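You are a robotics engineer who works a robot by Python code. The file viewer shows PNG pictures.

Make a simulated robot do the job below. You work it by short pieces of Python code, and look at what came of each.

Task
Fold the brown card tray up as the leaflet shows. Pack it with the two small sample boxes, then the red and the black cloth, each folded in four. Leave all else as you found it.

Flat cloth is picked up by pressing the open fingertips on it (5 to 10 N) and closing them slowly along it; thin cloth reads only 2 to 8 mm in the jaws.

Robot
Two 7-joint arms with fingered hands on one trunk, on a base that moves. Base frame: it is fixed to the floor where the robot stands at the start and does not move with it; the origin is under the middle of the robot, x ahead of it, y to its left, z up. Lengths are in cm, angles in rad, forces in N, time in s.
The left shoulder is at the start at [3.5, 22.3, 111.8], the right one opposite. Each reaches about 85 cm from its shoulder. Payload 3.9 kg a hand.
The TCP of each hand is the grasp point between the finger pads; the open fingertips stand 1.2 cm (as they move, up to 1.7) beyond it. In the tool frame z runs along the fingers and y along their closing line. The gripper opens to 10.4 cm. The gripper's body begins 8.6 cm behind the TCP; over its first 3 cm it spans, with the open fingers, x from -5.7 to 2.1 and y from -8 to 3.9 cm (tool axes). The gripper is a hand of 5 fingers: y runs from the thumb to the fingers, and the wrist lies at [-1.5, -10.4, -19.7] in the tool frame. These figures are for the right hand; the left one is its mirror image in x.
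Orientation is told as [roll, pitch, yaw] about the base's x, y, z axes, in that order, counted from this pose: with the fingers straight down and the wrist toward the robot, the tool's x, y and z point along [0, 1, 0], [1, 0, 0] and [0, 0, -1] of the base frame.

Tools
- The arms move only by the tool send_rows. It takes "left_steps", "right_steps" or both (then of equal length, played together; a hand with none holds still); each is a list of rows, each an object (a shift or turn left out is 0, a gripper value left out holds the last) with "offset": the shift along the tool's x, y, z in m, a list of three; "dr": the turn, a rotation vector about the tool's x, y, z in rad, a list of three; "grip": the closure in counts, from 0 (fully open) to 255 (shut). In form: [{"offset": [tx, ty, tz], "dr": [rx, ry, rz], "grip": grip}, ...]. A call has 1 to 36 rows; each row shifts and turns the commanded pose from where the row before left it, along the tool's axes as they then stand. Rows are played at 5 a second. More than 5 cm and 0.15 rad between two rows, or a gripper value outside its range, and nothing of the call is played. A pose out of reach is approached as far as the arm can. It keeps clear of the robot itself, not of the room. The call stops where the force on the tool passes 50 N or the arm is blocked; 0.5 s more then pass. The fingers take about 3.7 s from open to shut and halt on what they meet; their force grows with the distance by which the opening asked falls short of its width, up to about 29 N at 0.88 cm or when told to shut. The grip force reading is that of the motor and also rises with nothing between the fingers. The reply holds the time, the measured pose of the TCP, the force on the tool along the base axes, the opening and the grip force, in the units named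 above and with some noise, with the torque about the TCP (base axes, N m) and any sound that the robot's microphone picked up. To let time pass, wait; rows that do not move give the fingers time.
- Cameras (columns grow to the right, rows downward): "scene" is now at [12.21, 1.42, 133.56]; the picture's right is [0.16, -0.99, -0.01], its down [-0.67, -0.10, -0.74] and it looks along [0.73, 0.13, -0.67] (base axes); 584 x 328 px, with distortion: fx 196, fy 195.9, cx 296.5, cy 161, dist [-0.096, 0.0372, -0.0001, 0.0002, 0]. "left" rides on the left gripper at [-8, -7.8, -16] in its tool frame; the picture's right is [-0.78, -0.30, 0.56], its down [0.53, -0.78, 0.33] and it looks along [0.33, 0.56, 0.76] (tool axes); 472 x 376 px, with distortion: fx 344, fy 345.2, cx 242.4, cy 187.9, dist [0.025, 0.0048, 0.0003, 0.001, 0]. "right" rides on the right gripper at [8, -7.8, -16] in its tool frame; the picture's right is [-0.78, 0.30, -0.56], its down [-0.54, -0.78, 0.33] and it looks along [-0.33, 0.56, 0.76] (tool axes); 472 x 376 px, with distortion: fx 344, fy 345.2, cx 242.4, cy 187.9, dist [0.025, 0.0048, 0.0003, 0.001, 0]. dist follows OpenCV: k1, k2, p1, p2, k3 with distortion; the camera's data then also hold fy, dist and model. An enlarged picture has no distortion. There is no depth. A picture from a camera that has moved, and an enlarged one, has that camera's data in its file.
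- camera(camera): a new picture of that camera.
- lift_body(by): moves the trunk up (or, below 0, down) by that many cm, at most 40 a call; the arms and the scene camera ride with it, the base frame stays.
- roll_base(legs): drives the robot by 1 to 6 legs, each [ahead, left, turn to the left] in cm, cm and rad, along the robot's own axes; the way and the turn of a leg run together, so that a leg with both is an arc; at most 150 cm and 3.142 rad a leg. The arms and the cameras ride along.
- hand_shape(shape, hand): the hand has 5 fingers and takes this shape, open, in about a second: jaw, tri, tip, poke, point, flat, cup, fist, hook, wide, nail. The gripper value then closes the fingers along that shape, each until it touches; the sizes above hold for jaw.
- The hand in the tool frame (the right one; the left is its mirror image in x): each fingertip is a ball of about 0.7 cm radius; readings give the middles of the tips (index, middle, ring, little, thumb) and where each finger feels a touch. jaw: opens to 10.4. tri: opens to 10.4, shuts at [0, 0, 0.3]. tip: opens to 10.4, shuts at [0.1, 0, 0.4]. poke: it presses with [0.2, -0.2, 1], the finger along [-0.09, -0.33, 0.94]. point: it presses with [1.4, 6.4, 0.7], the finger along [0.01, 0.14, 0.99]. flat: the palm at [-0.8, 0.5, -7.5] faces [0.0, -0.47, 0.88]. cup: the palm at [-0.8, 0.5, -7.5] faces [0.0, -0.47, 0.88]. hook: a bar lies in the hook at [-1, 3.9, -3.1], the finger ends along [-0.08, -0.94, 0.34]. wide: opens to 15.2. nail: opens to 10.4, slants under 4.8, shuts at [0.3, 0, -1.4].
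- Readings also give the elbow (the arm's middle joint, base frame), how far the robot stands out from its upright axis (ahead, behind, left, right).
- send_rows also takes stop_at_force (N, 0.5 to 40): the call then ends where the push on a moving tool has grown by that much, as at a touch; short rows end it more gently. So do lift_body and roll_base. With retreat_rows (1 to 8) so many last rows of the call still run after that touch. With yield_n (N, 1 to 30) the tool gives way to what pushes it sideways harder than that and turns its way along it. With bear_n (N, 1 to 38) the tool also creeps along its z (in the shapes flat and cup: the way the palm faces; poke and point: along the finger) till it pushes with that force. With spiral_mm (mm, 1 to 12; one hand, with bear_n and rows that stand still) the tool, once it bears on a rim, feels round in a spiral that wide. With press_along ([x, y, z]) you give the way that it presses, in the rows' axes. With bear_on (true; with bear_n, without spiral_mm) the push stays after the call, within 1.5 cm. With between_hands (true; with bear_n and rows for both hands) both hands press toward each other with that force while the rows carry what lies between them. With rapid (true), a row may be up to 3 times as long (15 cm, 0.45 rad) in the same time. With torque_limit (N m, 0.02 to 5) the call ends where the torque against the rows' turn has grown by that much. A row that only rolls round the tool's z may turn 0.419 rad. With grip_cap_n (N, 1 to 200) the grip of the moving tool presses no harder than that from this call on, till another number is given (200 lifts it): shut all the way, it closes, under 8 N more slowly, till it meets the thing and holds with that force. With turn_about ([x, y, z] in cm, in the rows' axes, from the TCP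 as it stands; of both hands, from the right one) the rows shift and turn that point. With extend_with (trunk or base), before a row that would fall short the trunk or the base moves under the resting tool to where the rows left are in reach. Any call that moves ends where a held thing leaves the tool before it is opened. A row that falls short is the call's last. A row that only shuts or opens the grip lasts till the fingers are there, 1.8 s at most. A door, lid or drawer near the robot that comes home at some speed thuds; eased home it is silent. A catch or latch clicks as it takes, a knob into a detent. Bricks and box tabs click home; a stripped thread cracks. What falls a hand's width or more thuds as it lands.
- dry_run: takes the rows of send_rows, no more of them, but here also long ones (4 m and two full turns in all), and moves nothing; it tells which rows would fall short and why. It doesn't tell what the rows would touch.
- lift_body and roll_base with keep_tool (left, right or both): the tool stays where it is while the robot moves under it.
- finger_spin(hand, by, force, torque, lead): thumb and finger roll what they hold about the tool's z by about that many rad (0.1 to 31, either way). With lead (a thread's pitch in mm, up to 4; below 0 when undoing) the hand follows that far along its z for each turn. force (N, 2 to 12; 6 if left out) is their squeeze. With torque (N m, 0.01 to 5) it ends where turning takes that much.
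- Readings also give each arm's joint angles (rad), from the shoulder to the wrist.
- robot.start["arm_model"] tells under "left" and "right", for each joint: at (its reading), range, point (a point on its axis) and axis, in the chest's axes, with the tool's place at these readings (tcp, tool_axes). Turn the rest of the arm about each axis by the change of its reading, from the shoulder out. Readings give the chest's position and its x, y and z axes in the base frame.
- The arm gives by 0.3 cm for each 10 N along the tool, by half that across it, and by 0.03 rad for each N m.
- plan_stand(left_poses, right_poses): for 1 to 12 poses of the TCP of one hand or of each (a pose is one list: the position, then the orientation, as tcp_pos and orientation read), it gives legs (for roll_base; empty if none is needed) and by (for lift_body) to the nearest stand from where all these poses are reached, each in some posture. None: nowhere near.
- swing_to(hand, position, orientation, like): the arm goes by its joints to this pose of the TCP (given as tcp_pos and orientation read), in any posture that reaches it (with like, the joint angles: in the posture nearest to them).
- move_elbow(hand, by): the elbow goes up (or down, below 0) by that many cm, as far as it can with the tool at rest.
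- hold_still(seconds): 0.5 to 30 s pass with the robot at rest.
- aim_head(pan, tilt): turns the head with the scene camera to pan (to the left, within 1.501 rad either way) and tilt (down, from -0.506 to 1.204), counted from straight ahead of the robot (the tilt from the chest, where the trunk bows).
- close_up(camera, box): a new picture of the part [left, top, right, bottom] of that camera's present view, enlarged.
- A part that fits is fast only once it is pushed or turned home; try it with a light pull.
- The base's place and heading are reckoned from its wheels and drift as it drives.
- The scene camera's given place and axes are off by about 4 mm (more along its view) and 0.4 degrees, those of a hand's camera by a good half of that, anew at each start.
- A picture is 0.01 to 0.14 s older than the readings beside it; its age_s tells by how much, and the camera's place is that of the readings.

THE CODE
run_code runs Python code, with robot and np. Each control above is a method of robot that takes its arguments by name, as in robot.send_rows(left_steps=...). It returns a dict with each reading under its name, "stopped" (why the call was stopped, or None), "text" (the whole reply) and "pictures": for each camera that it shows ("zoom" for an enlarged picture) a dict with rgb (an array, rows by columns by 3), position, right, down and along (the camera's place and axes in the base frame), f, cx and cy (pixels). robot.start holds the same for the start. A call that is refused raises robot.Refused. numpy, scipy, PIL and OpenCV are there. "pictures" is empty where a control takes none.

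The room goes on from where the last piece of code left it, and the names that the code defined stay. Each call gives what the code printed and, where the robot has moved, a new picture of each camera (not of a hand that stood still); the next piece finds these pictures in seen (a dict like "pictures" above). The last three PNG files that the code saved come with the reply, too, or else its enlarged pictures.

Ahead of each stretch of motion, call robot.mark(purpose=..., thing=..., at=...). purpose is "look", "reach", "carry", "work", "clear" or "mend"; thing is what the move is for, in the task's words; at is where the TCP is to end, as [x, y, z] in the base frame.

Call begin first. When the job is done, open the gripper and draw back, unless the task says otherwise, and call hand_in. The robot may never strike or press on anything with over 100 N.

Request:
begin()

```text
The code runs in /workdir/runs/start0.
time: 0.0
left_tcp_pos: [45.83, 13.49, 89.46]
left_orientation: [0.0, 0.0, 0.0]
left_force: [0.0, 0.0, 0.0]
left_moment: [0.0, 0.0, 0.0]
left_width: 10.36
left_gripper_force: 0.0
left_shape: jaw
left_fingertips: [[-0.64, 5.79, 0.31], [1.08, 5.86, 0.37], [2.8, 6.03, -0.02], [4.32, 5.73, -1.89], [0.0, -5.95, 0.26]]
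left_joint angles: [1.131, 0.71, -1.054, 2.182, 0.693, -1.7, 1.175]
left_elbow: [26.5, 42.3, 99.6]
right_tcp_pos: [40.13, -17.09, 85.9]
right_orientation: [0.0, 0.002, 0.0]
right_force: [0.0, 0.0, 0.0]
right_moment: [0.0, 0.0, 0.0]
right_width: 10.36
right_gripper_force: 0.0
right_shape: jaw
right_fingertips: [[0.55, 5.82, 0.32], [-1.06, 5.82, 0.33], [-2.79, 5.88, 0.01], [-4.35, 5.75, -1.84], [-0.04, -5.93, 0.18]]
right_joint angles: [0.628, 0.684, -0.653, 2.386, 0.466, -1.815, 0.937]
right_elbow: [18.3, -42.1, 90.2]
trunk travel left (down, up): [-23.7, 15.5]
robot x, y, heading: [0.06, -0.2, -0.006]
stands out: [53.0, 40.0, 50.0, 50.0]
chest position: [-0.37, -0.01, 112.13]
chest axes: [[0.9961, 0.0, -0.0878], [0.0, 1.0, 0.0001], [0.0878, -0.0001, 0.9961]]
head pan, tilt: [0.162, 0.651]
at 0 s; pictures: scene, right, left
```

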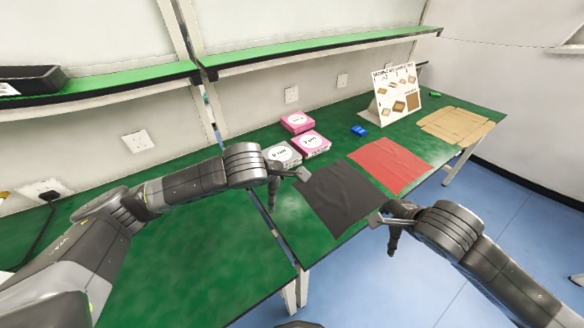

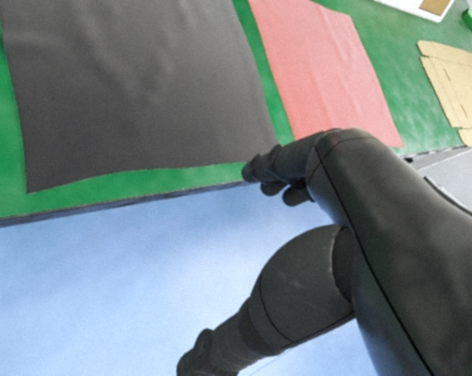

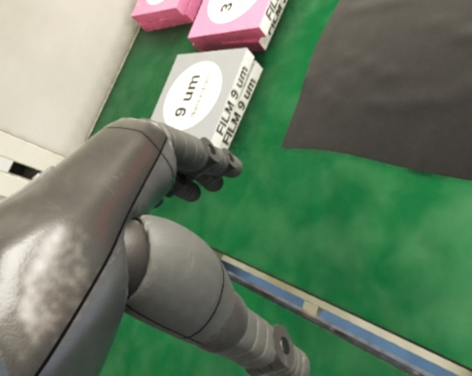

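```python
import numpy as np, cv2
from PIL import Image
print(robot.start.keys())
for k,v in robot.start['pictures'].items():
    print(k,{a:b for a,b in v.items() if a!='rgb'})
print(robot.start['arm_model'])
def zoom(cam,box,name):
    r=robot.close_up(camera=cam,box=box)
    p=r['pictures']['zoom']
    Image.fromarray(p['rgb']).save(name)
    print(name,p['rgb'].shape,{a:b for a,b in p.items() if a!='rgb'})
    return p
z1=zoom('scene',[360,55,440,135],'z1.png')
z2=zoom('scene',[405,80,505,160],'z2.png')
z3=zoom('scene',[255,100,380,180],'z3.png')
```

```text
dict_keys(['stopped', 'text', 'time', 'left_tcp_pos', 'left_orientation', 'left_force', 'left_moment', 'left_width', 'left_gripper_force', 'left_shape', 'left_fingertips', 'left_joint angles', 'left_elbow', 'right_tcp_pos', 'right_orientation', 'right_force', 'right_moment', 'right_width', 'right_gripper_force', 'right_shape', 'right_fingertips', 'right_joint angles', 'right_elbow', 'trunk travel left (down, up)', 'robot x, y, heading', 'stands out', 'chest position', 'chest axes', 'head pan, tilt', 'pictures', 'arm_model'])
scene {'position': array([ 12.21,   1.42, 133.56]), 'right': array([ 0.1616, -0.9868, -0.0143]), 'down': array([-0.6656, -0.0983, -0.7398]), 'along': array([ 0.7286,  0.1291, -0.6727]), 'f': 196.0, 'cx': 296.5, 'cy': 161.0, 'fy': 195.9, 'dist': array([-0.096 ,  0.0372, -0.0001,  0.0002,  0.    ]), 'model': 'radial', 'age_s': 0.031}
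right {'position': array([ 32.29,  -9.06, 101.9 ]), 'right': array([ 0.2962, -0.7763,  0.5565]), 'down': array([-0.7766, -0.5349, -0.3328]), 'along': array([ 0.556 , -0.3335, -0.7613]), 'f': 344.0, 'cx': 242.4, 'cy': 187.9, 'fy': 345.2, 'dist': array([0.025 , 0.0048, 0.0003, 0.001 , 0.    ]), 'model': 'radial', 'age_s': 0.022}
left {'position': array([ 37.98,   5.44, 105.45]), 'right': array([-0.2954, -0.7763, -0.5568]), 'down': array([-0.7768,  0.5345, -0.3331]), 'along': array([ 0.5562,  0.3341, -0.7609]), 'f': 344.0, 'cx': 242.4, 'cy': 187.9, 'fy': 345.2, 'dist': array([0.025 , 0.0048, 0.0003, 0.001 , 0.    ]), 'model': 'radial', 'age_s': 0.046}
{'left': {'at': [1.1308, 0.70983, -1.05488, 2.18166, 0.69272, -1.70047, 1.17391], 'range': [[-1.15192, 2.96706], [-0.40143, 2.56563], [-2.56563, 2.56563], [0.03491, 2.51327], [-2.86234, 2.86234], [-2.00713, 2.00713], [-3.00197, 3.00197]], 'point': [[3.89, 15.36, 0.05], [3.89, 22.31, 0.05], [10.64, 28.72, -3.12], [27.83, 42.34, -10.1], [31.7, 33.81, -6.97], [35.78, 15.01, 0.3], [39.46, 15.01, -3.78]], 'axis': [[0.0, -1.0, 0.0001], [0.425, 0.0001, 0.9052], [-0.6866, -0.6517, 0.3224], [-0.0787, -0.3743, -0.924], [-0.1983, 0.9142, -0.3534], [-0.6844, -0.3873, -0.6177], [-0.67, 0.0001, 0.7423]], 'slides': [False, False, False, False, False, False, False], 'tcp': [47.92, 13.5, -18.43], 'tool_axes': [[-0.0005, 1.0, -0.0006], [0.9961, 0.0005, 0.0884], [0.0884, -0.0005, -0.9961]]}, 'right': {'at': [0.62762, 0.68417, -0.65188, 2.38569, 0.46653, -1.81462, 0.93794], 'range': [[-1.15192, 2.96706], [-0.40143, 2.56563], [-2.56563, 2.56563], [0.03491, 2.51327], [-2.86234, 2.86234], [-2.00713, 2.00713], [-3.00197, 3.00197]], 'point': [[3.89, -15.35, 0.06], [3.89, -22.3, 0.06], [8.37, -28.51, -6.1], [20.55, -42.07, -20.16], [25.0, -34.68, -15.34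], [30.43, -18.59, -3.74], [34.11, -18.58, -7.83]], 'axis': [[0.0, -1.0, 0.0001], [-0.8089, 0.0, -0.5879], [0.4556, -0.6321, -0.6268], [0.1953, -0.6159, 0.7632], [0.2643, 0.7825, 0.5638], [0.5993, -0.5913, 0.5396], [0.6695, 0.0006, -0.7429]], 'slides': [False, False, False, False, False, False, False], 'tcp': [42.56, -17.08, -22.48], 'tool_axes': [[-0.0006, 1.0, 0.0003], [0.9962, 0.0005, 0.0876], [0.0876, 0.0003, -0.9962]]}}
z1.png (327, 584, 3) {'position': array([ 12.21,   1.42, 133.56]), 'right': array([ 0.1616, -0.9868, -0.0143]), 'down': array([-0.6656, -0.0983, -0.7398]), 'along': array([ 0.7286,  0.1291, -0.6727]), 'f': 744.8, 'cx': -119.1, 'cy': 427.1, 'age_s': 0.031}
z2.png (327, 584, 3) {'position': array([ 12.21,   1.42, 133.56]), 'right': array([ 0.1616, -0.9868, -0.0143]), 'down': array([-0.6656, -0.0983, -0.7398]), 'along': array([ 0.7286,  0.1291, -0.6727]), 'f': 753.3, 'cx': -349.0, 'cy': 331.3, 'age_s': 0.031}
z3.png (327, 584, 3) {'position': array([ 12.21,   1.42, 133.56]), 'right': array([ 0.1616, -0.9868, -0.0143]), 'down': array([-0.6656, -0.0983, -0.7398]), 'along': array([ 0.7286,  0.1291, -0.6727]), 'f': 783.2, 'cx': 205.0, 'cy': 249.9, 'age_s': 0.031}
at 0 s; pictures: z1.png, z2.png, z3.png
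```

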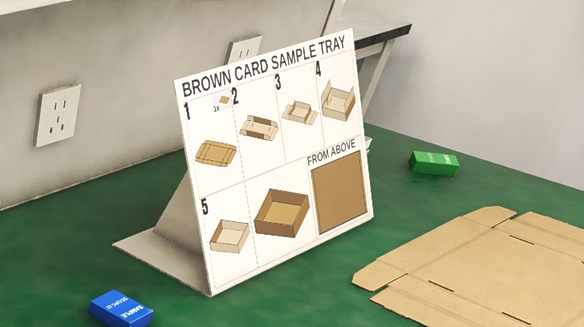

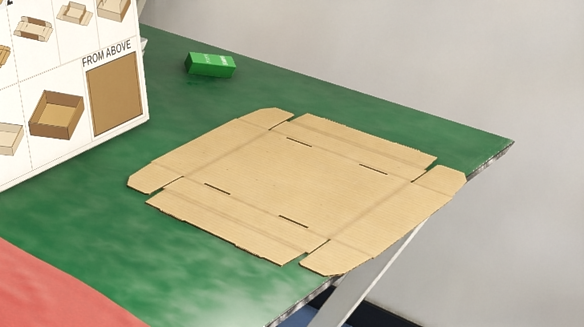

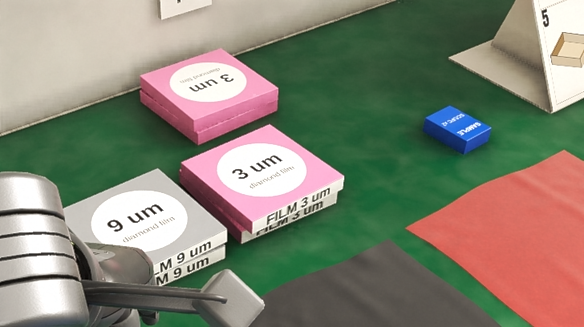

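```python
z4=zoom('scene',[372,62,422,100],'z4.png')
z5=zoom('scene',[375,88,425,128],'z5.png')
z6=zoom('scene',[300,125,450,245],'z6.png')
for n in ['z4','z5']:
    im=Image.open(n+'.png'); im.resize((im.width*2,im.height*2),Image.LANCZOS).save(n+'.png')
im=Image.open('z6.png'); im.resize((im.width*2,im.height*2),Image.LANCZOS).save('z6.png')
```

```text
z4.png (327, 584, 3) {'position': array([ 12.21,   1.42, 133.56]), 'right': array([ 0.1616, -0.9868, -0.0143]), 'down': array([-0.6656, -0.0983, -0.7398]), 'along': array([ 0.7286,  0.1291, -0.6727]), 'f': 1533.5, 'cx': -526.7, 'cy': 815.4, 'age_s': 0.031}
z5.png (327, 584, 3) {'position': array([ 12.21,   1.42, 133.56]), 'right': array([ 0.1616, -0.9868, -0.0143]), 'down': array([-0.6656, -0.0983, -0.7398]), 'along': array([ 0.7286,  0.1291, -0.6727]), 'f': 1495.8, 'cx': -526.3, 'cy': 583.4, 'age_s': 0.031}
z6.png (327, 584, 3) {'position': array([ 12.21,   1.42, 133.56]), 'right': array([ 0.1616, -0.9868, -0.0143]), 'down': array([-0.6656, -0.0983, -0.7398]), 'along': array([ 0.7286,  0.1291, -0.6727]), 'f': 505.5, 'cx': 77.8, 'cy': 97.6, 'age_s': 0.031}
at 0 s; pictures: z4.png, z5.png, z6.png
```

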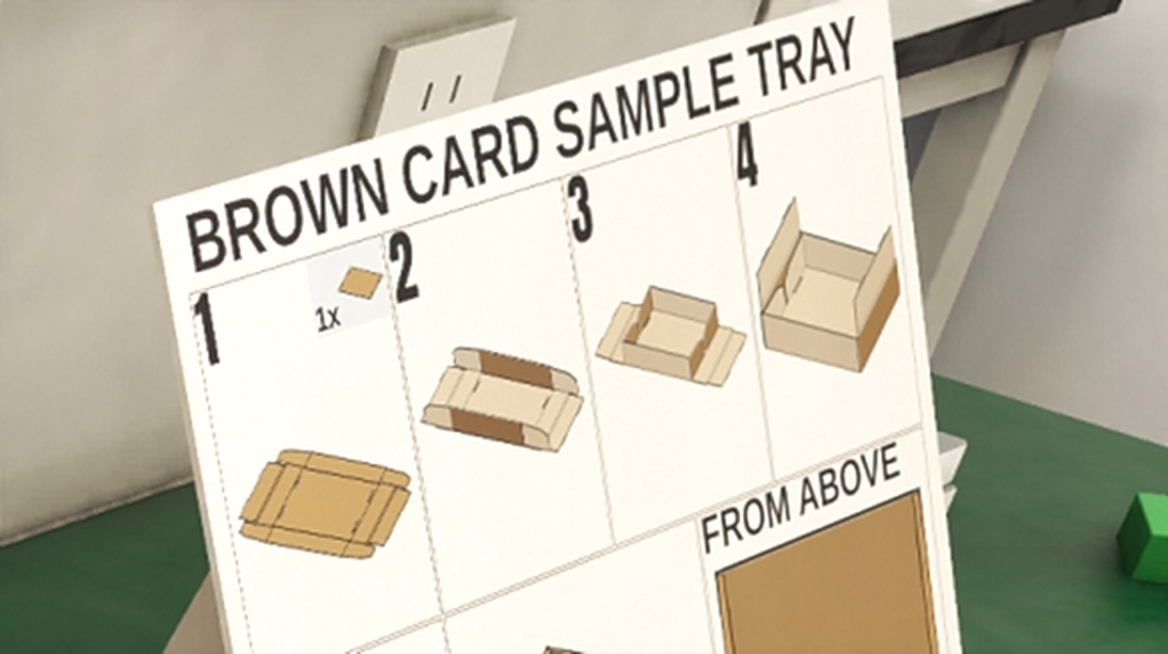

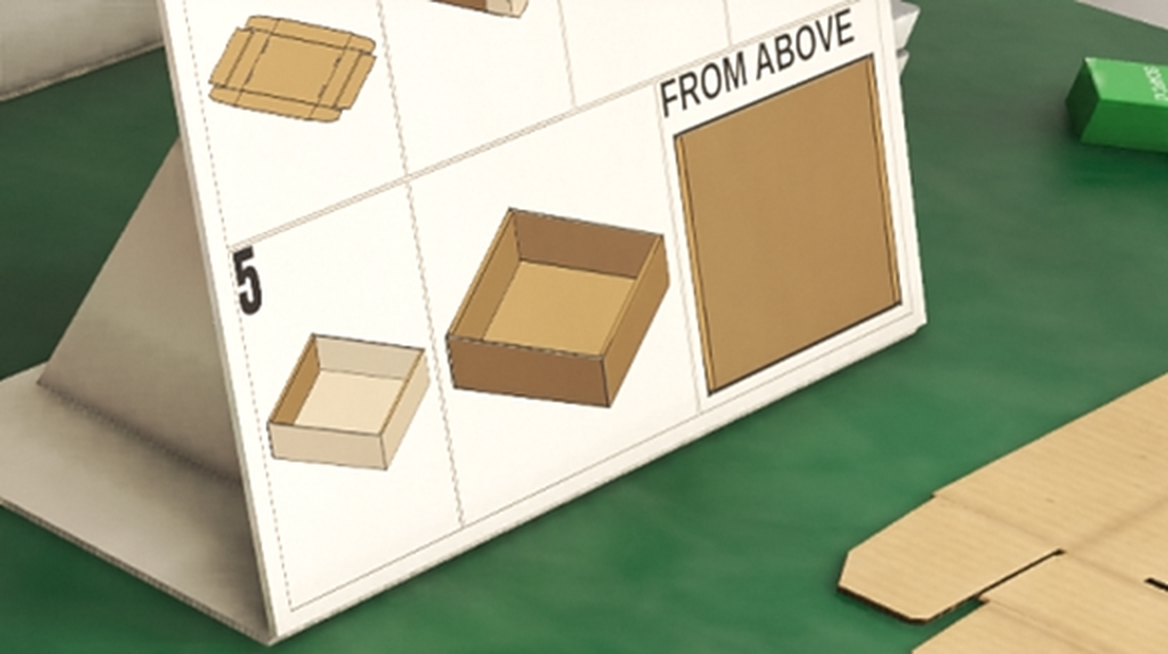

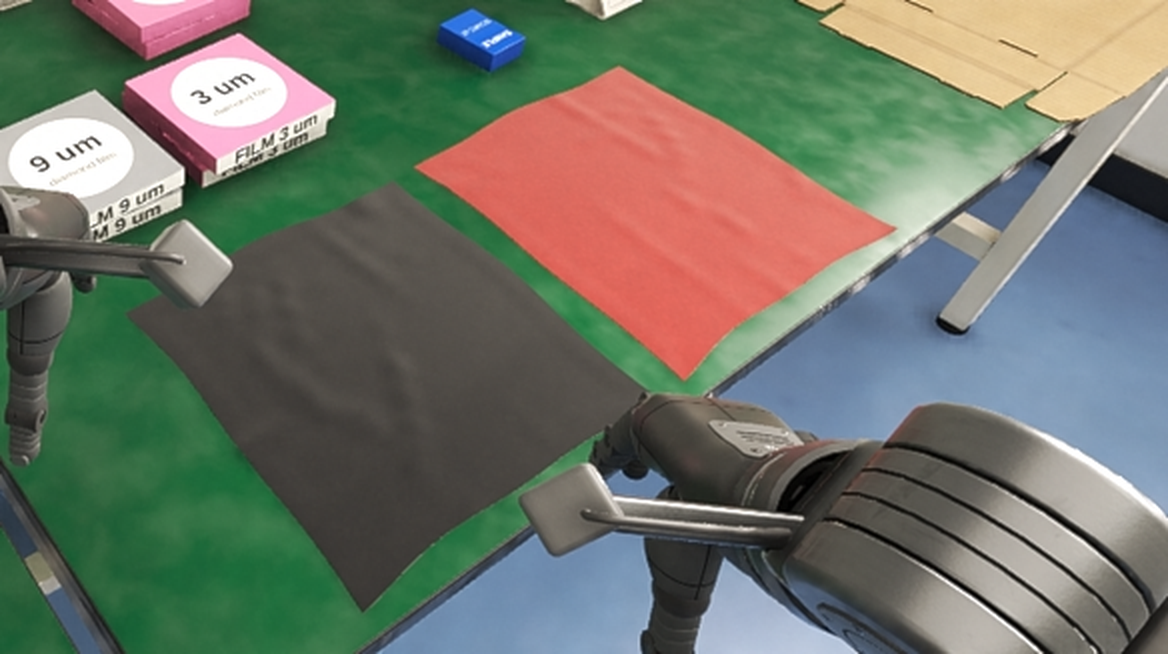

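```python
def ray(p,u,v):
    if 'dist' in p:
        K=np.array([[p['f'],0,p['cx']],[0,p.get('fy',p['f']),p['cy']],[0,0,1]])
        x,y=cv2.undistortPointsIter(np.array([[[u,v]]],float),K,np.array(p['dist']),None,None,(cv2.TERM_CRITERIA_COUNT|cv2.TERM_CRITERIA_EPS,100,1e-9))[0,0]
    else:
        x,y=(u-p['cx'])/p['f'],(v-p['cy'])/p['f']
    d=p['along']+x*p['right']+y*p['down']
    return np.array(p['position'],float),d/np.linalg.norm(d)
def onz(p,u,v,z):
    o,d=ray(p,u,v); return o+d*(z-o[2])/d[2]
def tri(*rs):
    A=np.zeros((3,3));b=np.zeros(3)
    for o,d in rs:
        M=np.eye(3)-np.outer(d,d);A+=M;b+=M@o
    x=np.linalg.solve(A,b)
    return x,[float(np.linalg.norm((np.eye(3)-np.outer(d,d))@(x-o))) for o,d in rs]
def proj(p,X):
    X=np.atleast_2d(X).astype(float)-p['position']
    c=np.stack([X@p['right'],X@p['down'],X@p['along']],1)
    x=c[:,0]/c[:,2];y=c[:,1]/c[:,2]
    if 'dist' in p:
        k1,k2,p1,p2,k3=p['dist'];r2=x*x+y*y;s=1+k1*r2+k2*r2**2+k3*r2**3
        x,y=x*s+2*p1*x*y+p2*(r2+2*x*x),y*s+p1*(r2+2*y*y)+2*p2*x*y
    return np.stack([p['f']*x+p['cx'],p.get('fy',p['f'])*y+p['cy']],1)
np.set_printoptions(precision=2,suppress=True,linewidth=150)
S=robot.start['pictures']
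h=lambda u,v:((u+.5)/2-.5,(v+.5)/2-.5)
print(tri(ray(z6,*h(363,610)),ray(S['right'],27,192)))
print(tri(ray(z6,*h(896,230)),ray(S['right'],403,147)))
print(tri(ray(z6,*h(619,67)),ray(S['right'],350,15)))
print(tri(ray(z6,*h(128,316)),ray(S['left'],283,146)))
```

```text
(array([41.31, -5.47, 74.9 ]), [0.21906580001085327, 0.21906580001085402])
(array([ 85.67, -51.83,  70.38]), [0.083009616333229, 0.08300961633323106])
(array([106.14, -31.26,  71.62]), [0.15490657920830728, 0.15490657920830686])
(array([63.34, 12.83, 73.17]), [0.10668032349249801, 0.1066803234925055])
at 0 s; pictures: none, as the robot has not moved
```

```python
ZT=74
for n,(p,u,v) in dict(blackNL=(z6,*h(363,610)),blackFL=(z6,*h(128,316)),blackFR=(z6,*h(393,182)),redNL=(z6,*h(685,380)),redNR=(z6,*h(896,230)),redFR=(z6,*h(619,67)),redFL=(z6,*h(415,167)),edge1=(z6,*h(360,652)),edge2=(z6,*h(1060,128)),corner=(z2,514,141),blue=(z3,458,135),green=(z2,210,70),leafL=(z1,213,295),leafR=(z1,373,217),
   c1=(z2,128,185),c2=(z2,277,108),c3=(z2,465,175),c4=(z2,330,276)).items():
    print(n,onz(p,u,v,ZT))
def topview(p,xr,yr,z,res=0.1,name=None,R=None,o=None,grid=5):
    xs=np.arange(xr[1],xr[0],-res);ys=np.arange(yr[1],yr[0],-res)
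    X,Y=np.meshgrid(xs,ys,indexing='ij')
    P=np.stack([X.ravel(),Y.ravel(),np.full(X.size,z)],1)
    if R is not None: P=P@R.T+o
    uv=proj(p,P).astype(np.float32).reshape(X.shape+(2,))
    im=cv2.remap(np.ascontiguousarray(p['rgb']),uv[...,0],uv[...,1],cv2.INTER_CUBIC)
    if grid:
        for x in np.arange(np.ceil(xr[0]/grid)*grid,xr[1],grid):
            r=int(round((xr[1]-x)/res)); cv2.line(im,(0,r),(12,r),(255,255,0),1); cv2.putText(im,'%g'%x,(14,r+4),0,0.4,(255,255,0),1)
        for y in np.arange(np.ceil(yr[0]/grid)*grid,yr[1],grid):
            c=int(round((yr[1]-y)/res)); cv2.line(im,(c,0),(c,12),(255,255,0),1); cv2.putText(im,'%g'%y,(c-10,24),0,0.4,(255,255,0),1)
    if name: Image.fromarray(im).save(name)
    return im
topview(S['scene'],(0,190),(-120,70),ZT,0.2,'top.png',grid=10)
```

```text
blackNL [41.96 -5.46 74.  ]
blackFL [62.73 12.77 74.  ]
blackFR [81.56 -7.59 74.  ]
redNL [ 62.76 -28.18  74.  ]
redNR [ 81.53 -48.74  74.  ]
redFR [102.54 -30.16  74.  ]
redFL [83.9  -9.56 74.  ]
edge1 [39.4  -5.32 74.  ]
edge2 [ 98.15 -68.5   74.  ]
corner [ 140.52 -114.4    74.  ]
blue [104.2  -16.93  74.  ]
green [162.88 -78.01  74.  ]
leafL [112.09 -30.48  74.  ]
leafR [140.92 -60.87  74.  ]
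c1 [118.49 -51.34  74.  ]
c2 [147.92 -83.3   74.  ]
c3 [ 128.21 -100.71   74.  ]
c4 [ 99.3  -69.64  74.  ]
at 0 s; pictures: top.png
```

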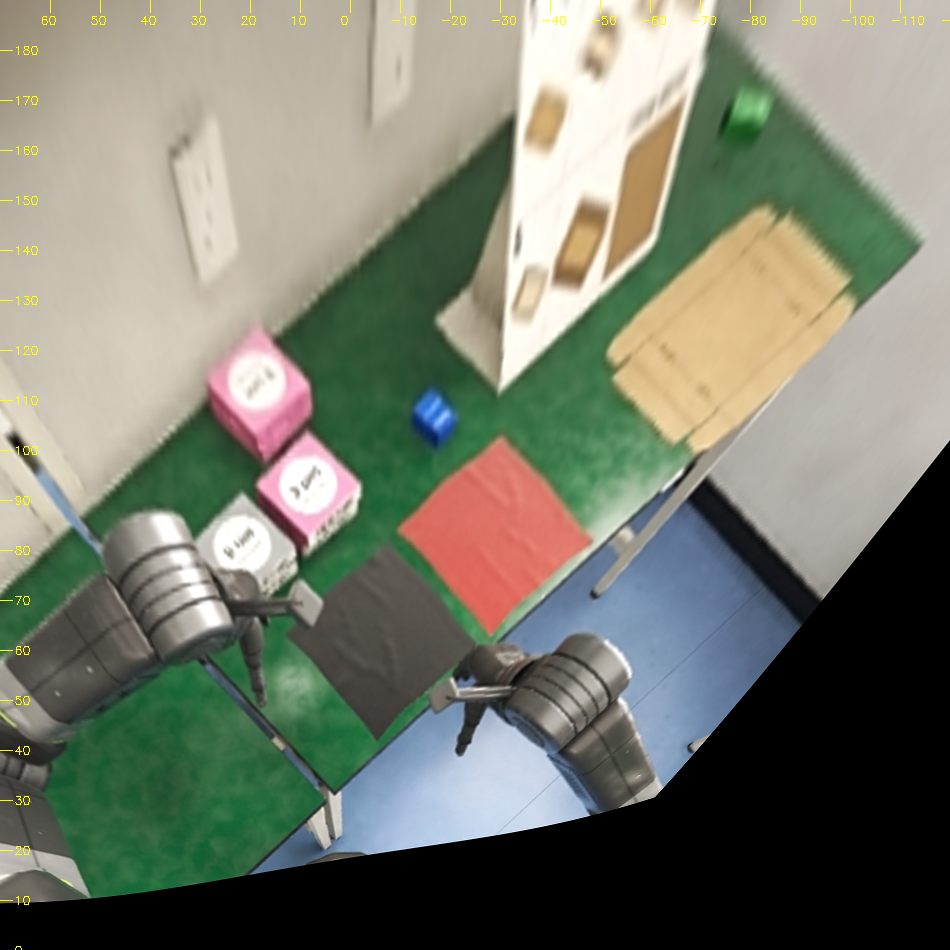

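```python
e0=np.array([39.4,-5.32]);e1=np.array([140.5,-114.4])
t=(e1-e0)/np.linalg.norm(e1-e0); nrm=np.array([-t[1],t[0]]); print(t,nrm,np.arctan2(nrm[1],nrm[0]))
def ns(P): return np.array([P[:2]@nrm,P[:2]@t])
z7=zoom('scene',[420,130,584,250],'z7.png')
z8=zoom('scene',[220,230,380,328],'z8.png')
for n,(u,v) in dict(w1=(474,162),w2=(583,211),leg=(444,185),legm=(291,314),legm2=(302,307)).items():
    P=onz(S['scene'],u,v,0);print(n,P,ns(P))
print(ns(e0))
```

```text
[ 0.68 -0.73] [0.73 0.68] 0.7474489348825359
z7.png (327, 584, 3) {'position': array([ 12.21,   1.42, 133.56]), 'right': array([ 0.16, -0.99, -0.01]), 'down': array([-0.67, -0.1 , -0.74]), 'along': array([ 0.73,  0.13, -0.67]), 'f': 502.0, 'cx': -235.5, 'cy': 84.5, 'age_s': 0.031}
z8.png (327, 584, 3) {'position': array([ 12.21,   1.42, 133.56]), 'right': array([ 0.16, -0.99, -0.01]), 'down': array([-0.67, -0.1 , -0.74]), 'along': array([ 0.73,  0.13, -0.67]), 'f': 595.4, 'cx': 280.7, 'cy': -212.4, 'age_s': 0.031}
w1 [ 182.43 -156.88    0.  ] [ 27.15 239.07]
w2 [ 132.03 -205.13    0.  ] [-42.61 240.2 ]
leg [ 144.32 -112.02    0.  ] [ 29.69 180.26]
legm [30.77  9.53  0.  ] [29.04 13.92]
legm2 [35.06  3.93  0.  ] [28.39 20.95]
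[25.28 30.68]
at 0 s; pictures: z7.png, z8.png
```

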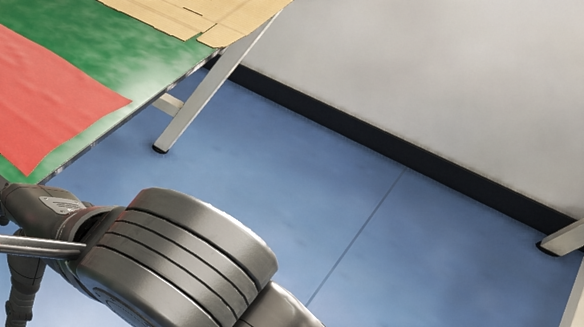

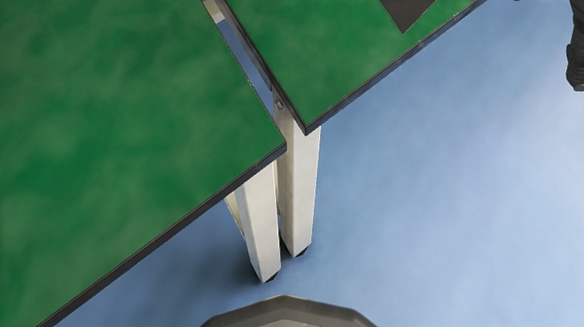

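```python
P=onz(z7,548,252,0);print(P,ns(P))
P=onz(z8,285,296,25);print(P)
robot.mark(purpose="look",thing="the way to the brown card tray",at=[40.1,-17.1,85.9])
r=robot.aim_head(pan=-1.15,tilt=0.62)
print(r['text'])
```

```text
[ 119.8  -203.32    0.  ] [-50.35 230.56]
[25.64  4.59 25.  ]
time: 1.9
left_tcp_pos: [45.82, 13.47, 89.46]
left_orientation: [0.0, 0.002, 0.0]
left_force: [0.0, -0.2, 0.0]
left_moment: [0.03, 0.01, 0.01]
left_width: 10.36
left_gripper_force: 0.1
left_shape: jaw
left_fingertips: [[-0.64, 5.79, 0.31], [1.08, 5.86, 0.37], [2.8, 6.03, -0.02], [4.32, 5.73, -1.89], [0.0, -5.95, 0.26]]
left_joint angles: [1.131, 0.709, -1.054, 2.182, 0.693, -1.702, 1.175]
left_elbow: [26.5, 42.3, 99.6]
right_tcp_pos: [40.11, -17.11, 85.9]
right_orientation: [0.0, 0.002, 0.0]
right_force: [0.1, 0.1, 0.0]
right_moment: [0.0, 0.02, -0.01]
right_width: 10.36
right_gripper_force: 0.1
right_shape: jaw
right_fingertips: [[0.55, 5.82, 0.32], [-1.06, 5.82, 0.33], [-2.79, 5.88, 0.01], [-4.35, 5.75, -1.84], [-0.04, -5.93, 0.18]]
right_joint angles: [0.627, 0.684, -0.651, 2.386, 0.468, -1.815, 0.937]
right_elbow: [18.3, -42.1, 90.2]
trunk travel left (down, up): [-23.7, 15.5]
robot x, y, heading: [0.06, -0.2, -0.006]
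stands out: [53.0, 40.0, 50.0, 50.0]
chest position: [-0.38, -0.01, 112.13]
chest axes: [[0.9961, 0.0, -0.0878], [0.0, 1.0, 0.0001], [0.0878, -0.0001, 0.9961]]
head pan, tilt: [-1.15, 0.621]
at 2 s; pictures: scene
```

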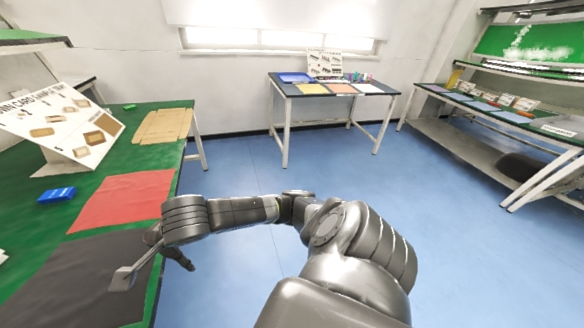

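```python
p=seen['scene'];S1=p
for n,(u,v,z) in dict(l1=(285,168,0),l2=(374,154,0),l0=(272,135,0),top1=(288,96,75),top0=(268,73,75),far=(505,210,0),far2=(398,131,0),leg=(206,170,0),cor=(194,99,74),e=(153,325,74)).items():
    P=onz(p,u,v,z);print(n,P,ns(P))
z9=zoom('scene',[110,92,210,152],'z9.png')
im=Image.open('z9.png'); im.resize((im.width*2,im.height*2),Image.LANCZOS).save('z9.png')
print(tri(ray(p,194,99),ray(z2,514,141)))
```

```text
l1 [  74.53 -154.54    0.  ] [-50.39 164.  ]
l2 [ -11.03 -234.89    0.  ] [-167.76  164.77]
l0 [ 120.75 -207.36    0.  ] [-52.4  234.17]
top1 [  79.24 -162.09   75.  ] [-52.07 172.75]
top0 [ 134.47 -220.2    75.  ] [-51.06 252.91]
far [-146.4  -204.07    0.  ] [-246.1    50.15]
far2 [ -40.1  -324.85    0.  ] [-250.24  210.99]
leg [ 143.44 -111.37    0.  ] [ 29.49 179.19]
cor [ 140.62 -114.62   74.  ] [ 25.22 179.66]
e [38.52 -5.93 74.  ] [24.22 30.54]
z9.png (327, 584, 3) {'position': array([  7.21,  -8.12, 134.27]), 'right': array([-0.91, -0.41,  0.08]), 'down': array([-0.31,  0.53, -0.79]), 'along': array([ 0.28, -0.74, -0.61]), 'f': 995.8, 'cx': 1020.9, 'cy': 373.6, 'age_s': 0.051}
(array([ 141.96, -115.69,   73.37]), [0.029727063276325693, 0.029727063276276])
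at 2 s; pictures: z9.png
```

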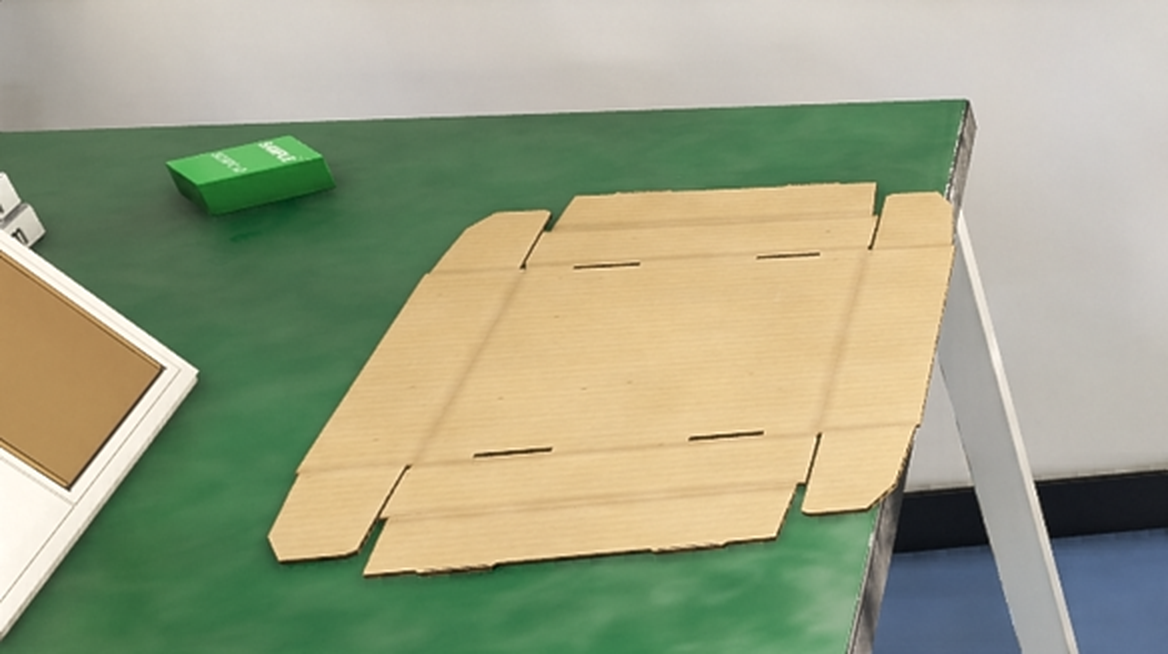

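```python
def leg_to(x,y,th,cur):
    x0,y0,t0=cur
    d=np.array([x-x0,y-y0]);dth=th-t0
    a=-t0-dth/2
    R=np.array([[np.cos(a),-np.sin(a)],[np.sin(a),np.cos(a)]])
    k=1 if abs(dth)<1e-6 else (dth/2)/np.sin(dth/2)
    v=R@d*k
    return [float(v[0]),float(v[1]),float(dth)]
tg=-5*nrm+137*t
leg=leg_to(tg[0],tg[1],0.747,r['robot x, y, heading']);print(tg,leg)
hp=tg+40*nrm+17*t
robot.mark(purpose="reach",thing="brown card tray",at=[float(hp[0]),float(hp[1]),85.9])
r=robot.roll_base(legs=[leg]);print(r['stopped'],r['robot x, y, heading'])
r=robot.aim_head(pan=0.0,tilt=0.92)
print(r['text'])
```

```text
[  89.46 -103.88] [46.89531107183957, -132.1129488691043, 0.753]
None [87.36, -104.9, 0.685]
time: 10.5
left_tcp_pos: [114.35, -65.64, 89.46]
left_orientation: [0.0, 0.002, 0.688]
left_force: [0.1, -0.5, -0.1]
left_moment: [0.07, 0.01, 0.03]
left_width: 10.36
left_gripper_force: 0.0
left_shape: jaw
left_fingertips: [[-0.64, 5.79, 0.31], [1.08, 5.86, 0.37], [2.8, 6.03, -0.02], [4.32, 5.73, -1.89], [0.0, -5.95, 0.26]]
left_joint angles: [1.131, 0.709, -1.054, 2.182, 0.693, -1.702, 1.175]
left_elbow: [81.1, -55.6, 99.6]
right_tcp_pos: [129.35, -92.88, 85.9]
right_orientation: [0.0, 0.002, 0.688]
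right_force: [-0.1, 0.0, 0.2]
right_moment: [-0.02, 0.0, -0.02]
right_width: 10.36
right_gripper_force: 0.0
right_shape: jaw
right_fingertips: [[0.55, 5.82, 0.32], [-1.06, 5.82, 0.33], [-2.79, 5.88, 0.01], [-4.35, 5.75, -1.84], [-0.04, -5.93, 0.18]]
right_joint angles: [0.627, 0.684, -0.651, 2.386, 0.468, -1.815, 0.937]
right_elbow: [128.4, -126.0, 90.2]
trunk travel left (down, up): [-23.7, 15.5]
robot x, y, heading: [87.32, -104.87, 0.685]
stands out: [53.0, 40.0, 50.0, 50.0]
chest position: [87.21, -105.37, 112.13]
chest axes: [[0.7697, 0.6323, -0.0878], [-0.6347, 0.7727, 0.0001], [0.0679, 0.0557, 0.9961]]
head pan, tilt: [0.0, 0.92]
at 10 s; pictures: scene, right, left
```

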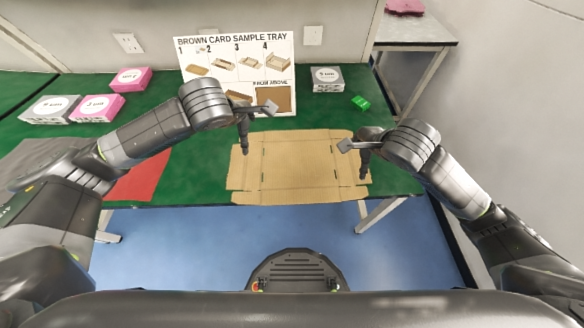

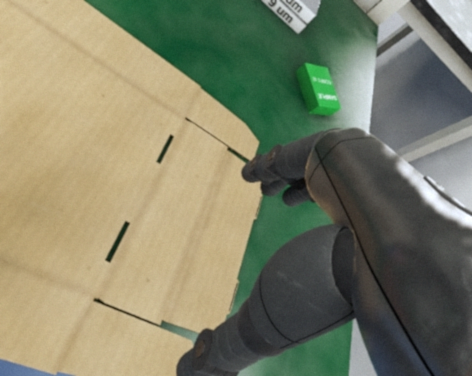

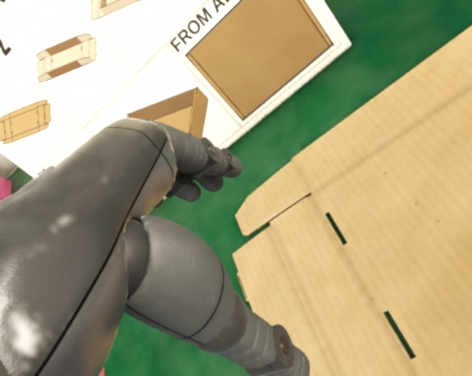

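```python
S2=dict(seen)
def zoom(cam,box,name=None,k=2,quiet=True):
    r=robot.close_up(camera=cam,box=box)
    p=r['pictures']['zoom']
    if k!=1:
        im=Image.fromarray(p['rgb']);im=im.resize((im.width*k,im.height*k),Image.LANCZOS)
        p=dict(p);p['rgb']=np.array(im);p['f']*=k;p['cx']=(p['cx']+.5)*k-.5;p['cy']=(p['cy']+.5)*k-.5
    if name: Image.fromarray(p['rgb']).save(name)
    return p
a1=zoom('scene',[170,28,300,120],'a1.png')
a2=zoom('scene',[215,118,385,214],'a2.png')
a3=zoom('left',[200,120,400,290],'a3.png')
```

```text
at 10 s; pictures: a1.png, a2.png, a3.png
```

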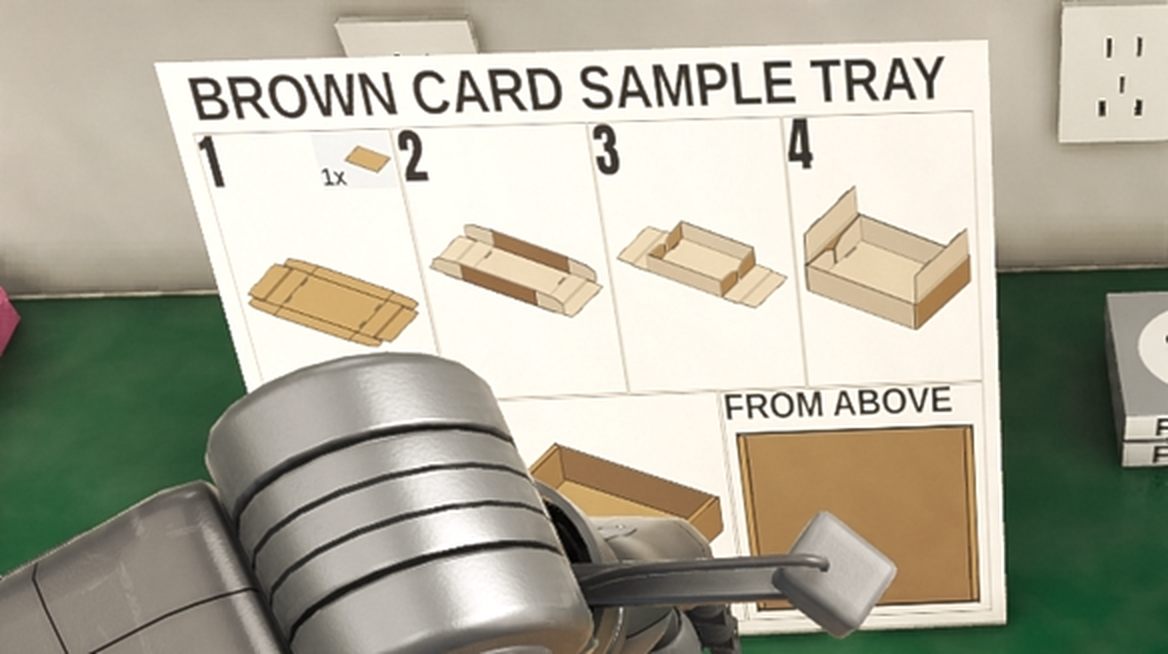

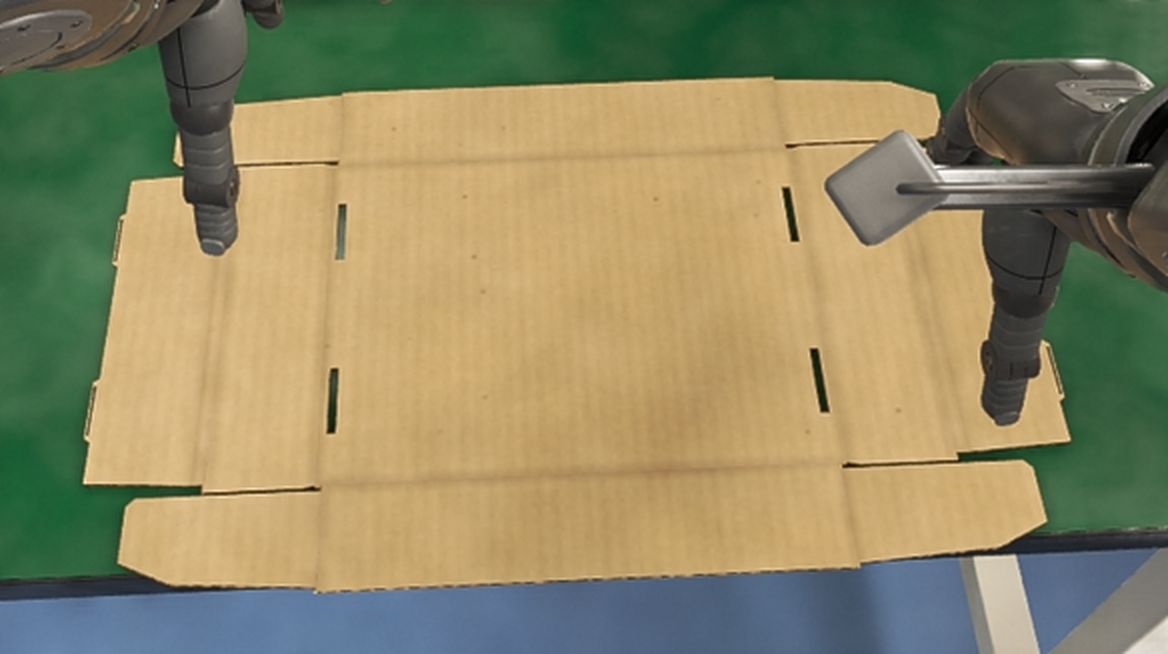

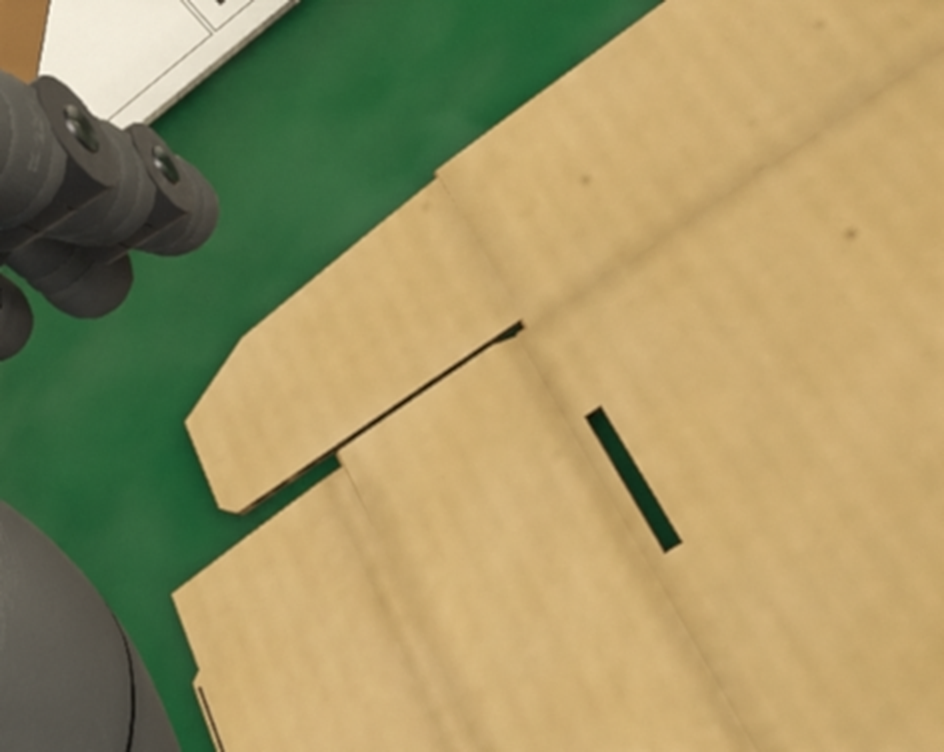

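```python
a4=zoom('right',[70,70,290,350],'a4.png')
O0=np.array([87.32,-104.87,0]);H0=0.69
def Rz(a): return np.array([[np.cos(a),-np.sin(a),0],[np.sin(a),np.cos(a),0],[0,0,1]])
def loc(P): return (np.array(P)-O0)@Rz(H0)
for n,(p1,p2) in dict(slotfar=((342,204),(594,411)),slotnear=((341,260),(673,547)),notch=((338,162),(522,324)),wallTop=((344,94),(437,173)),earTip=((174,160),(186,421)),innerCorner=((131,181),(172,595)),dot1=((465,197),(851,234)),dot2=((393,129),(585,180))).items():
    X,e=tri(ray(a2,*p1),ray(a3,*p2));print(n,loc(X),np.round(e,2))
a5=zoom('scene',[215,160,290,210],'a5.png')
a6=zoom('scene',[310,160,385,210],'a6.png')
```

```text
slotfar [52.12 11.11 74.97] [0.09 0.09]
slotnear [48.79 11.   74.56] [0.03 0.03]
notch [54.65 11.51 75.36] [0.07 0.07]
wallTop [59.02 11.51 75.89] [0.04 0.04]
earTip [63.47 24.8  65.14] [0.61 0.61]
innerCorner [54.24 22.99 74.09] [0.15 0.15]
dot1 [52.58  4.66 74.95] [0.02 0.02]
dot2 [56.69  8.65 75.69] [0.04 0.04]
at 10 s; pictures: a4.png, a5.png, a6.png
```

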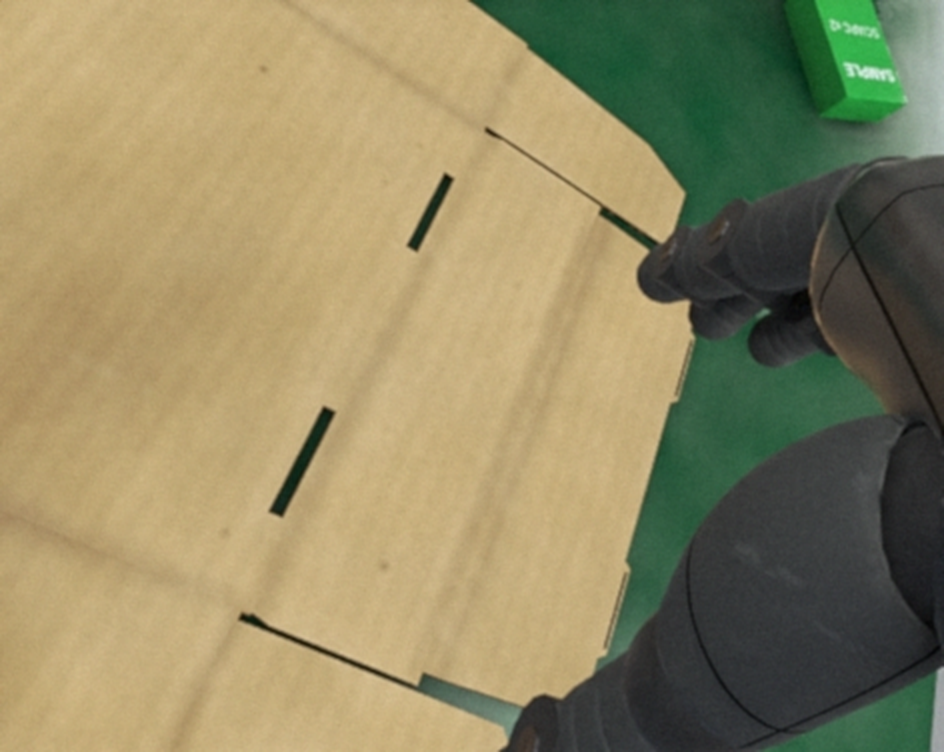

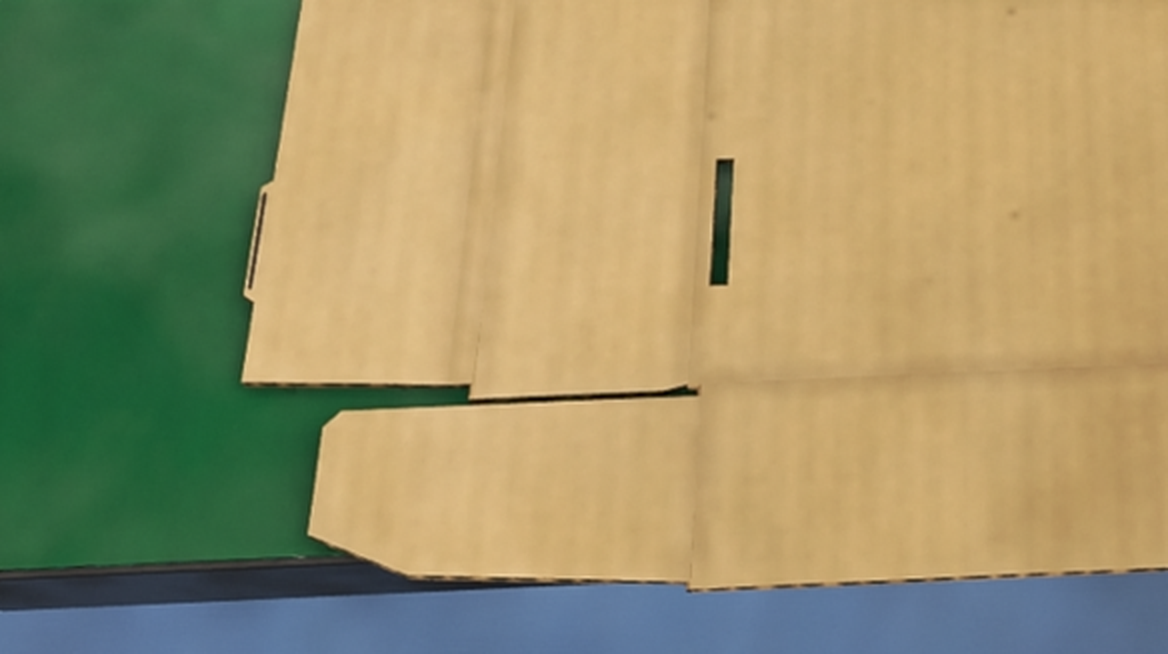

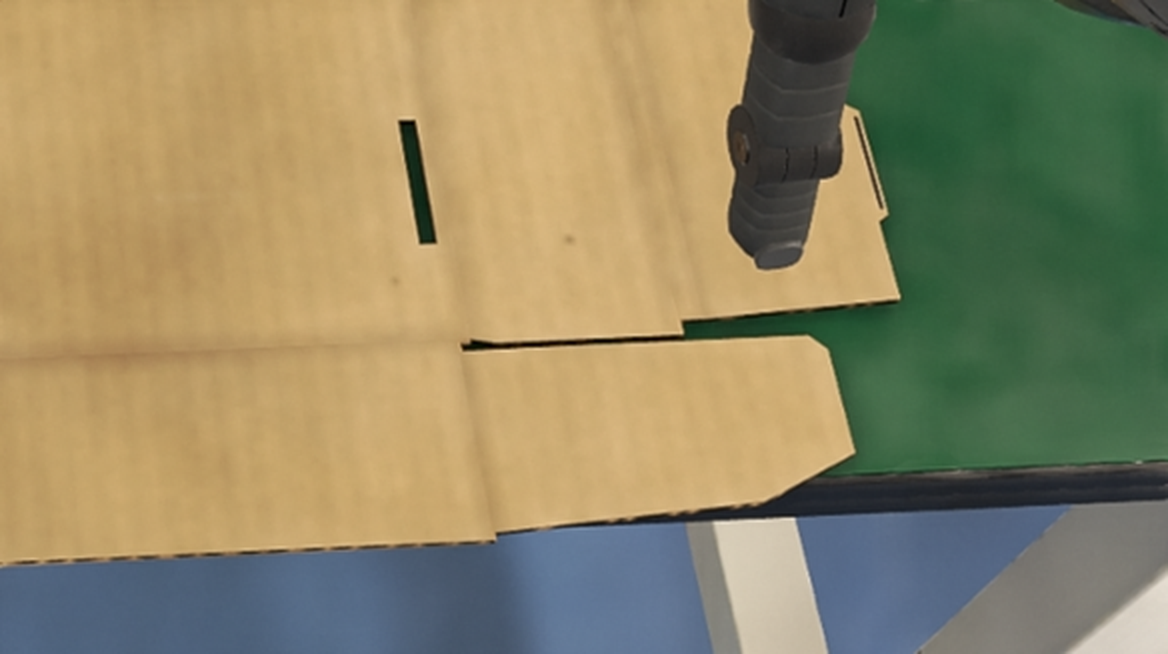

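```python
from scipy.optimize import least_squares
from scipy.spatial.transform import Rotation as Rot
def up2(p):
    p=dict(p);p['f']*=2;p['cx']=(p['cx']+.5)*2-.5;p['cy']=(p['cy']+.5)*2-.5;return p
Z9=up2(z9)
cams=dict(a2=(a2,'s'),a5=(a5,'s'),a6=(a6,'s'),a3=(a3,'l'),a4=(a4,'r'),z9=(Z9,'o'))
obs={
'nFL':dict(a2=(338,162),a3=(522,324),z9=(408,465)),
'nFR':dict(a2=(787,146),a4=(486,131),z9=(524,268)),
'nNL':dict(a5=(698,392),z9=(819,434)),
'nNR':dict(a6=(462,346),a4=(241,616),z9=(871,249)),
'sFL1':dict(a2=(342,204),a3=(594,411),z9=(475,456)),
'sFL2':dict(a2=(341,260),a3=(673,547),z9=(551,450)),
'sNL1':dict(a5=(725,159),z9=(690,439)),
'sNL2':dict(a5=(719,285),z9=(763,433)),
'sFR1':dict(a2=(786,187),a4=(448,176),z9=(574,267)),
'sFR2':dict(a2=(795,241),a4=(412,249),z9=(640,264)),
'sNR1':dict(a6=(407,121),a4=(328,409),z9=(757,257)),
'sNR2':dict(a6=(428,243),a4=(277,514),z9=(819,254)),
'wFL':dict(a2=(344,94),a3=(437,173),z9=(296,471)),
'wFR':dict(a2=(774,77),a4=(527,45),z9=(426,274)),
'wNL':dict(a5=(688,589),z9=(920,424)),
'wNR':dict(a6=(497,539),z9=(954,243)),
'eFL1':dict(a3=(244,335),z9=(268,535)),
'eFL2':dict(a3=(186,421),z9=(277,559)),
'eFR1':dict(a2=(891,82),a4=(650,143),z9=(467,227)),
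'eFR2':dict(a2=(937,96),a4=(686,193),z9=(495,212)),
'eNL1':dict(a5=(409,576),z9=(899,481)),
'eNL2':dict(a5=(308,534),z9=(868,506)),
'eNR2':dict(a6=(856,452),z9=(940,192)),
'iFL':dict(a2=(131,181),a3=(172,595),z9=(364,573)),
'iNL':dict(a5=(242,381),z9=(777,536)),
'iNR':dict(a6=(900,297),z9=(877,183)),
'oFL':dict(a3=(337,455),z9=(381,517)),
'oNL':dict(a5=(469,398),z9=(804,484)),
'oNR':dict(a6=(684,334),a4=(416,686),z9=(877,216)),
}
names=list(obs);G=['s','l','r','o']
def cam_adj(p,d):
    R=Rot.from_rotvec(d[3:]).as_matrix();q=dict(p)
    q['position']=p['position']+d[:3]
    for k in['right','down','along']:q[k]=R@p[k]
    return q
X0=[]
for n in names:
    c=list(obs[n])[0];X0.append(onz(cams[c][0],*obs[n][c],75.2))
X0=np.array(X0)
sig={'s':[.4]*3+[.007]*3,'l':[.2]*3+[.004]*3,'r':[.2]*3+[.004]*3,'o':[10,10,.4,.007,.007,.1]}
def res(x):
    D={g:x[6*i:6*i+6] for i,g in enumerate(G)};z0=x[24];X=x[25:].reshape(-1,3);out=[]
    C={c:cam_adj(p,D[g]) for c,(p,g) in cams.items()}
    for n,P in zip(names,X):
        for c,uv in obs[n].items(): out+=list((proj(C[c],P)[0]-uv)/1.2)
        if n[0] in 'ns': out.append((P[2]-z0)/0.03)
    for g in G: out+=list(D[g]/sig[g])
    return np.array(out)
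sol=least_squares(res,np.r_[np.zeros(24),75.2,X0.ravel()],loss='soft_l1')
print(sol.cost,sol.x[24]);print(np.round(sol.x[:24].reshape(4,6),4).tolist())
XX=sol.x[25:].reshape(-1,3)
for n,P in zip(names,XX):print(n,loc(P))
```

```text
17.700574988514493 73.13093874666149
[[-0.1368, -0.2421, -0.2501, 0.0012, 0.0038, -0.0002], [-0.0978, 0.0537, -0.0413, -0.0002, 0.0014, 0.0017], [0.1499, -0.0009, 0.1392, 0.0001, -0.0008, -0.0027], [0.7147, 2.0032, -0.0849, 0.0003, 0.0021, -0.0145]]
nFL [55.77 12.07 73.13]
nFR [ 56.7  -13.26  73.13]
nNL [35.95 11.19 73.12]
nNR [ 37.05 -14.07  73.13]
sFL1 [52.84 11.52 73.13]
sFL2 [49.19 11.38 73.13]
sNL1 [42.55 11.09 73.14]
sNL2 [38.89 10.92 73.14]
sFR1 [ 53.83 -12.9   73.13]
sFR2 [ 50.24 -13.08  73.13]
sNR1 [ 43.57 -13.35  73.14]
sNR2 [ 39.97 -13.54  73.13]
wFL [60.79 12.19 73.2 ]
wFR [ 61.96 -12.99  73.04]
wNL [30.83 10.93 73.18]
wNR [ 31.92 -14.27  73.24]
eFL1 [59.91 18.88 73.26]
eFL2 [58.67 21.4  73.25]
eFR1 [ 61.49 -19.74  73.24]
eFR2 [ 60.58 -22.31  73.09]
eNL1 [31.12 17.62 73.3 ]
eNL2 [32.18 20.21 73.33]
eNR2 [ 34.13 -23.41  73.14]
iFL [54.4  23.42 73.29]
iNL [36.2  22.59 73.27]
iNR [ 38.33 -25.39  73.13]
oFL [55.36 17.72 73.21]
oNL [35.83 16.91 73.07]
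oNR [ 37.35 -19.71  73.08]
at 10 s; pictures: none, as the robot has not moved
```

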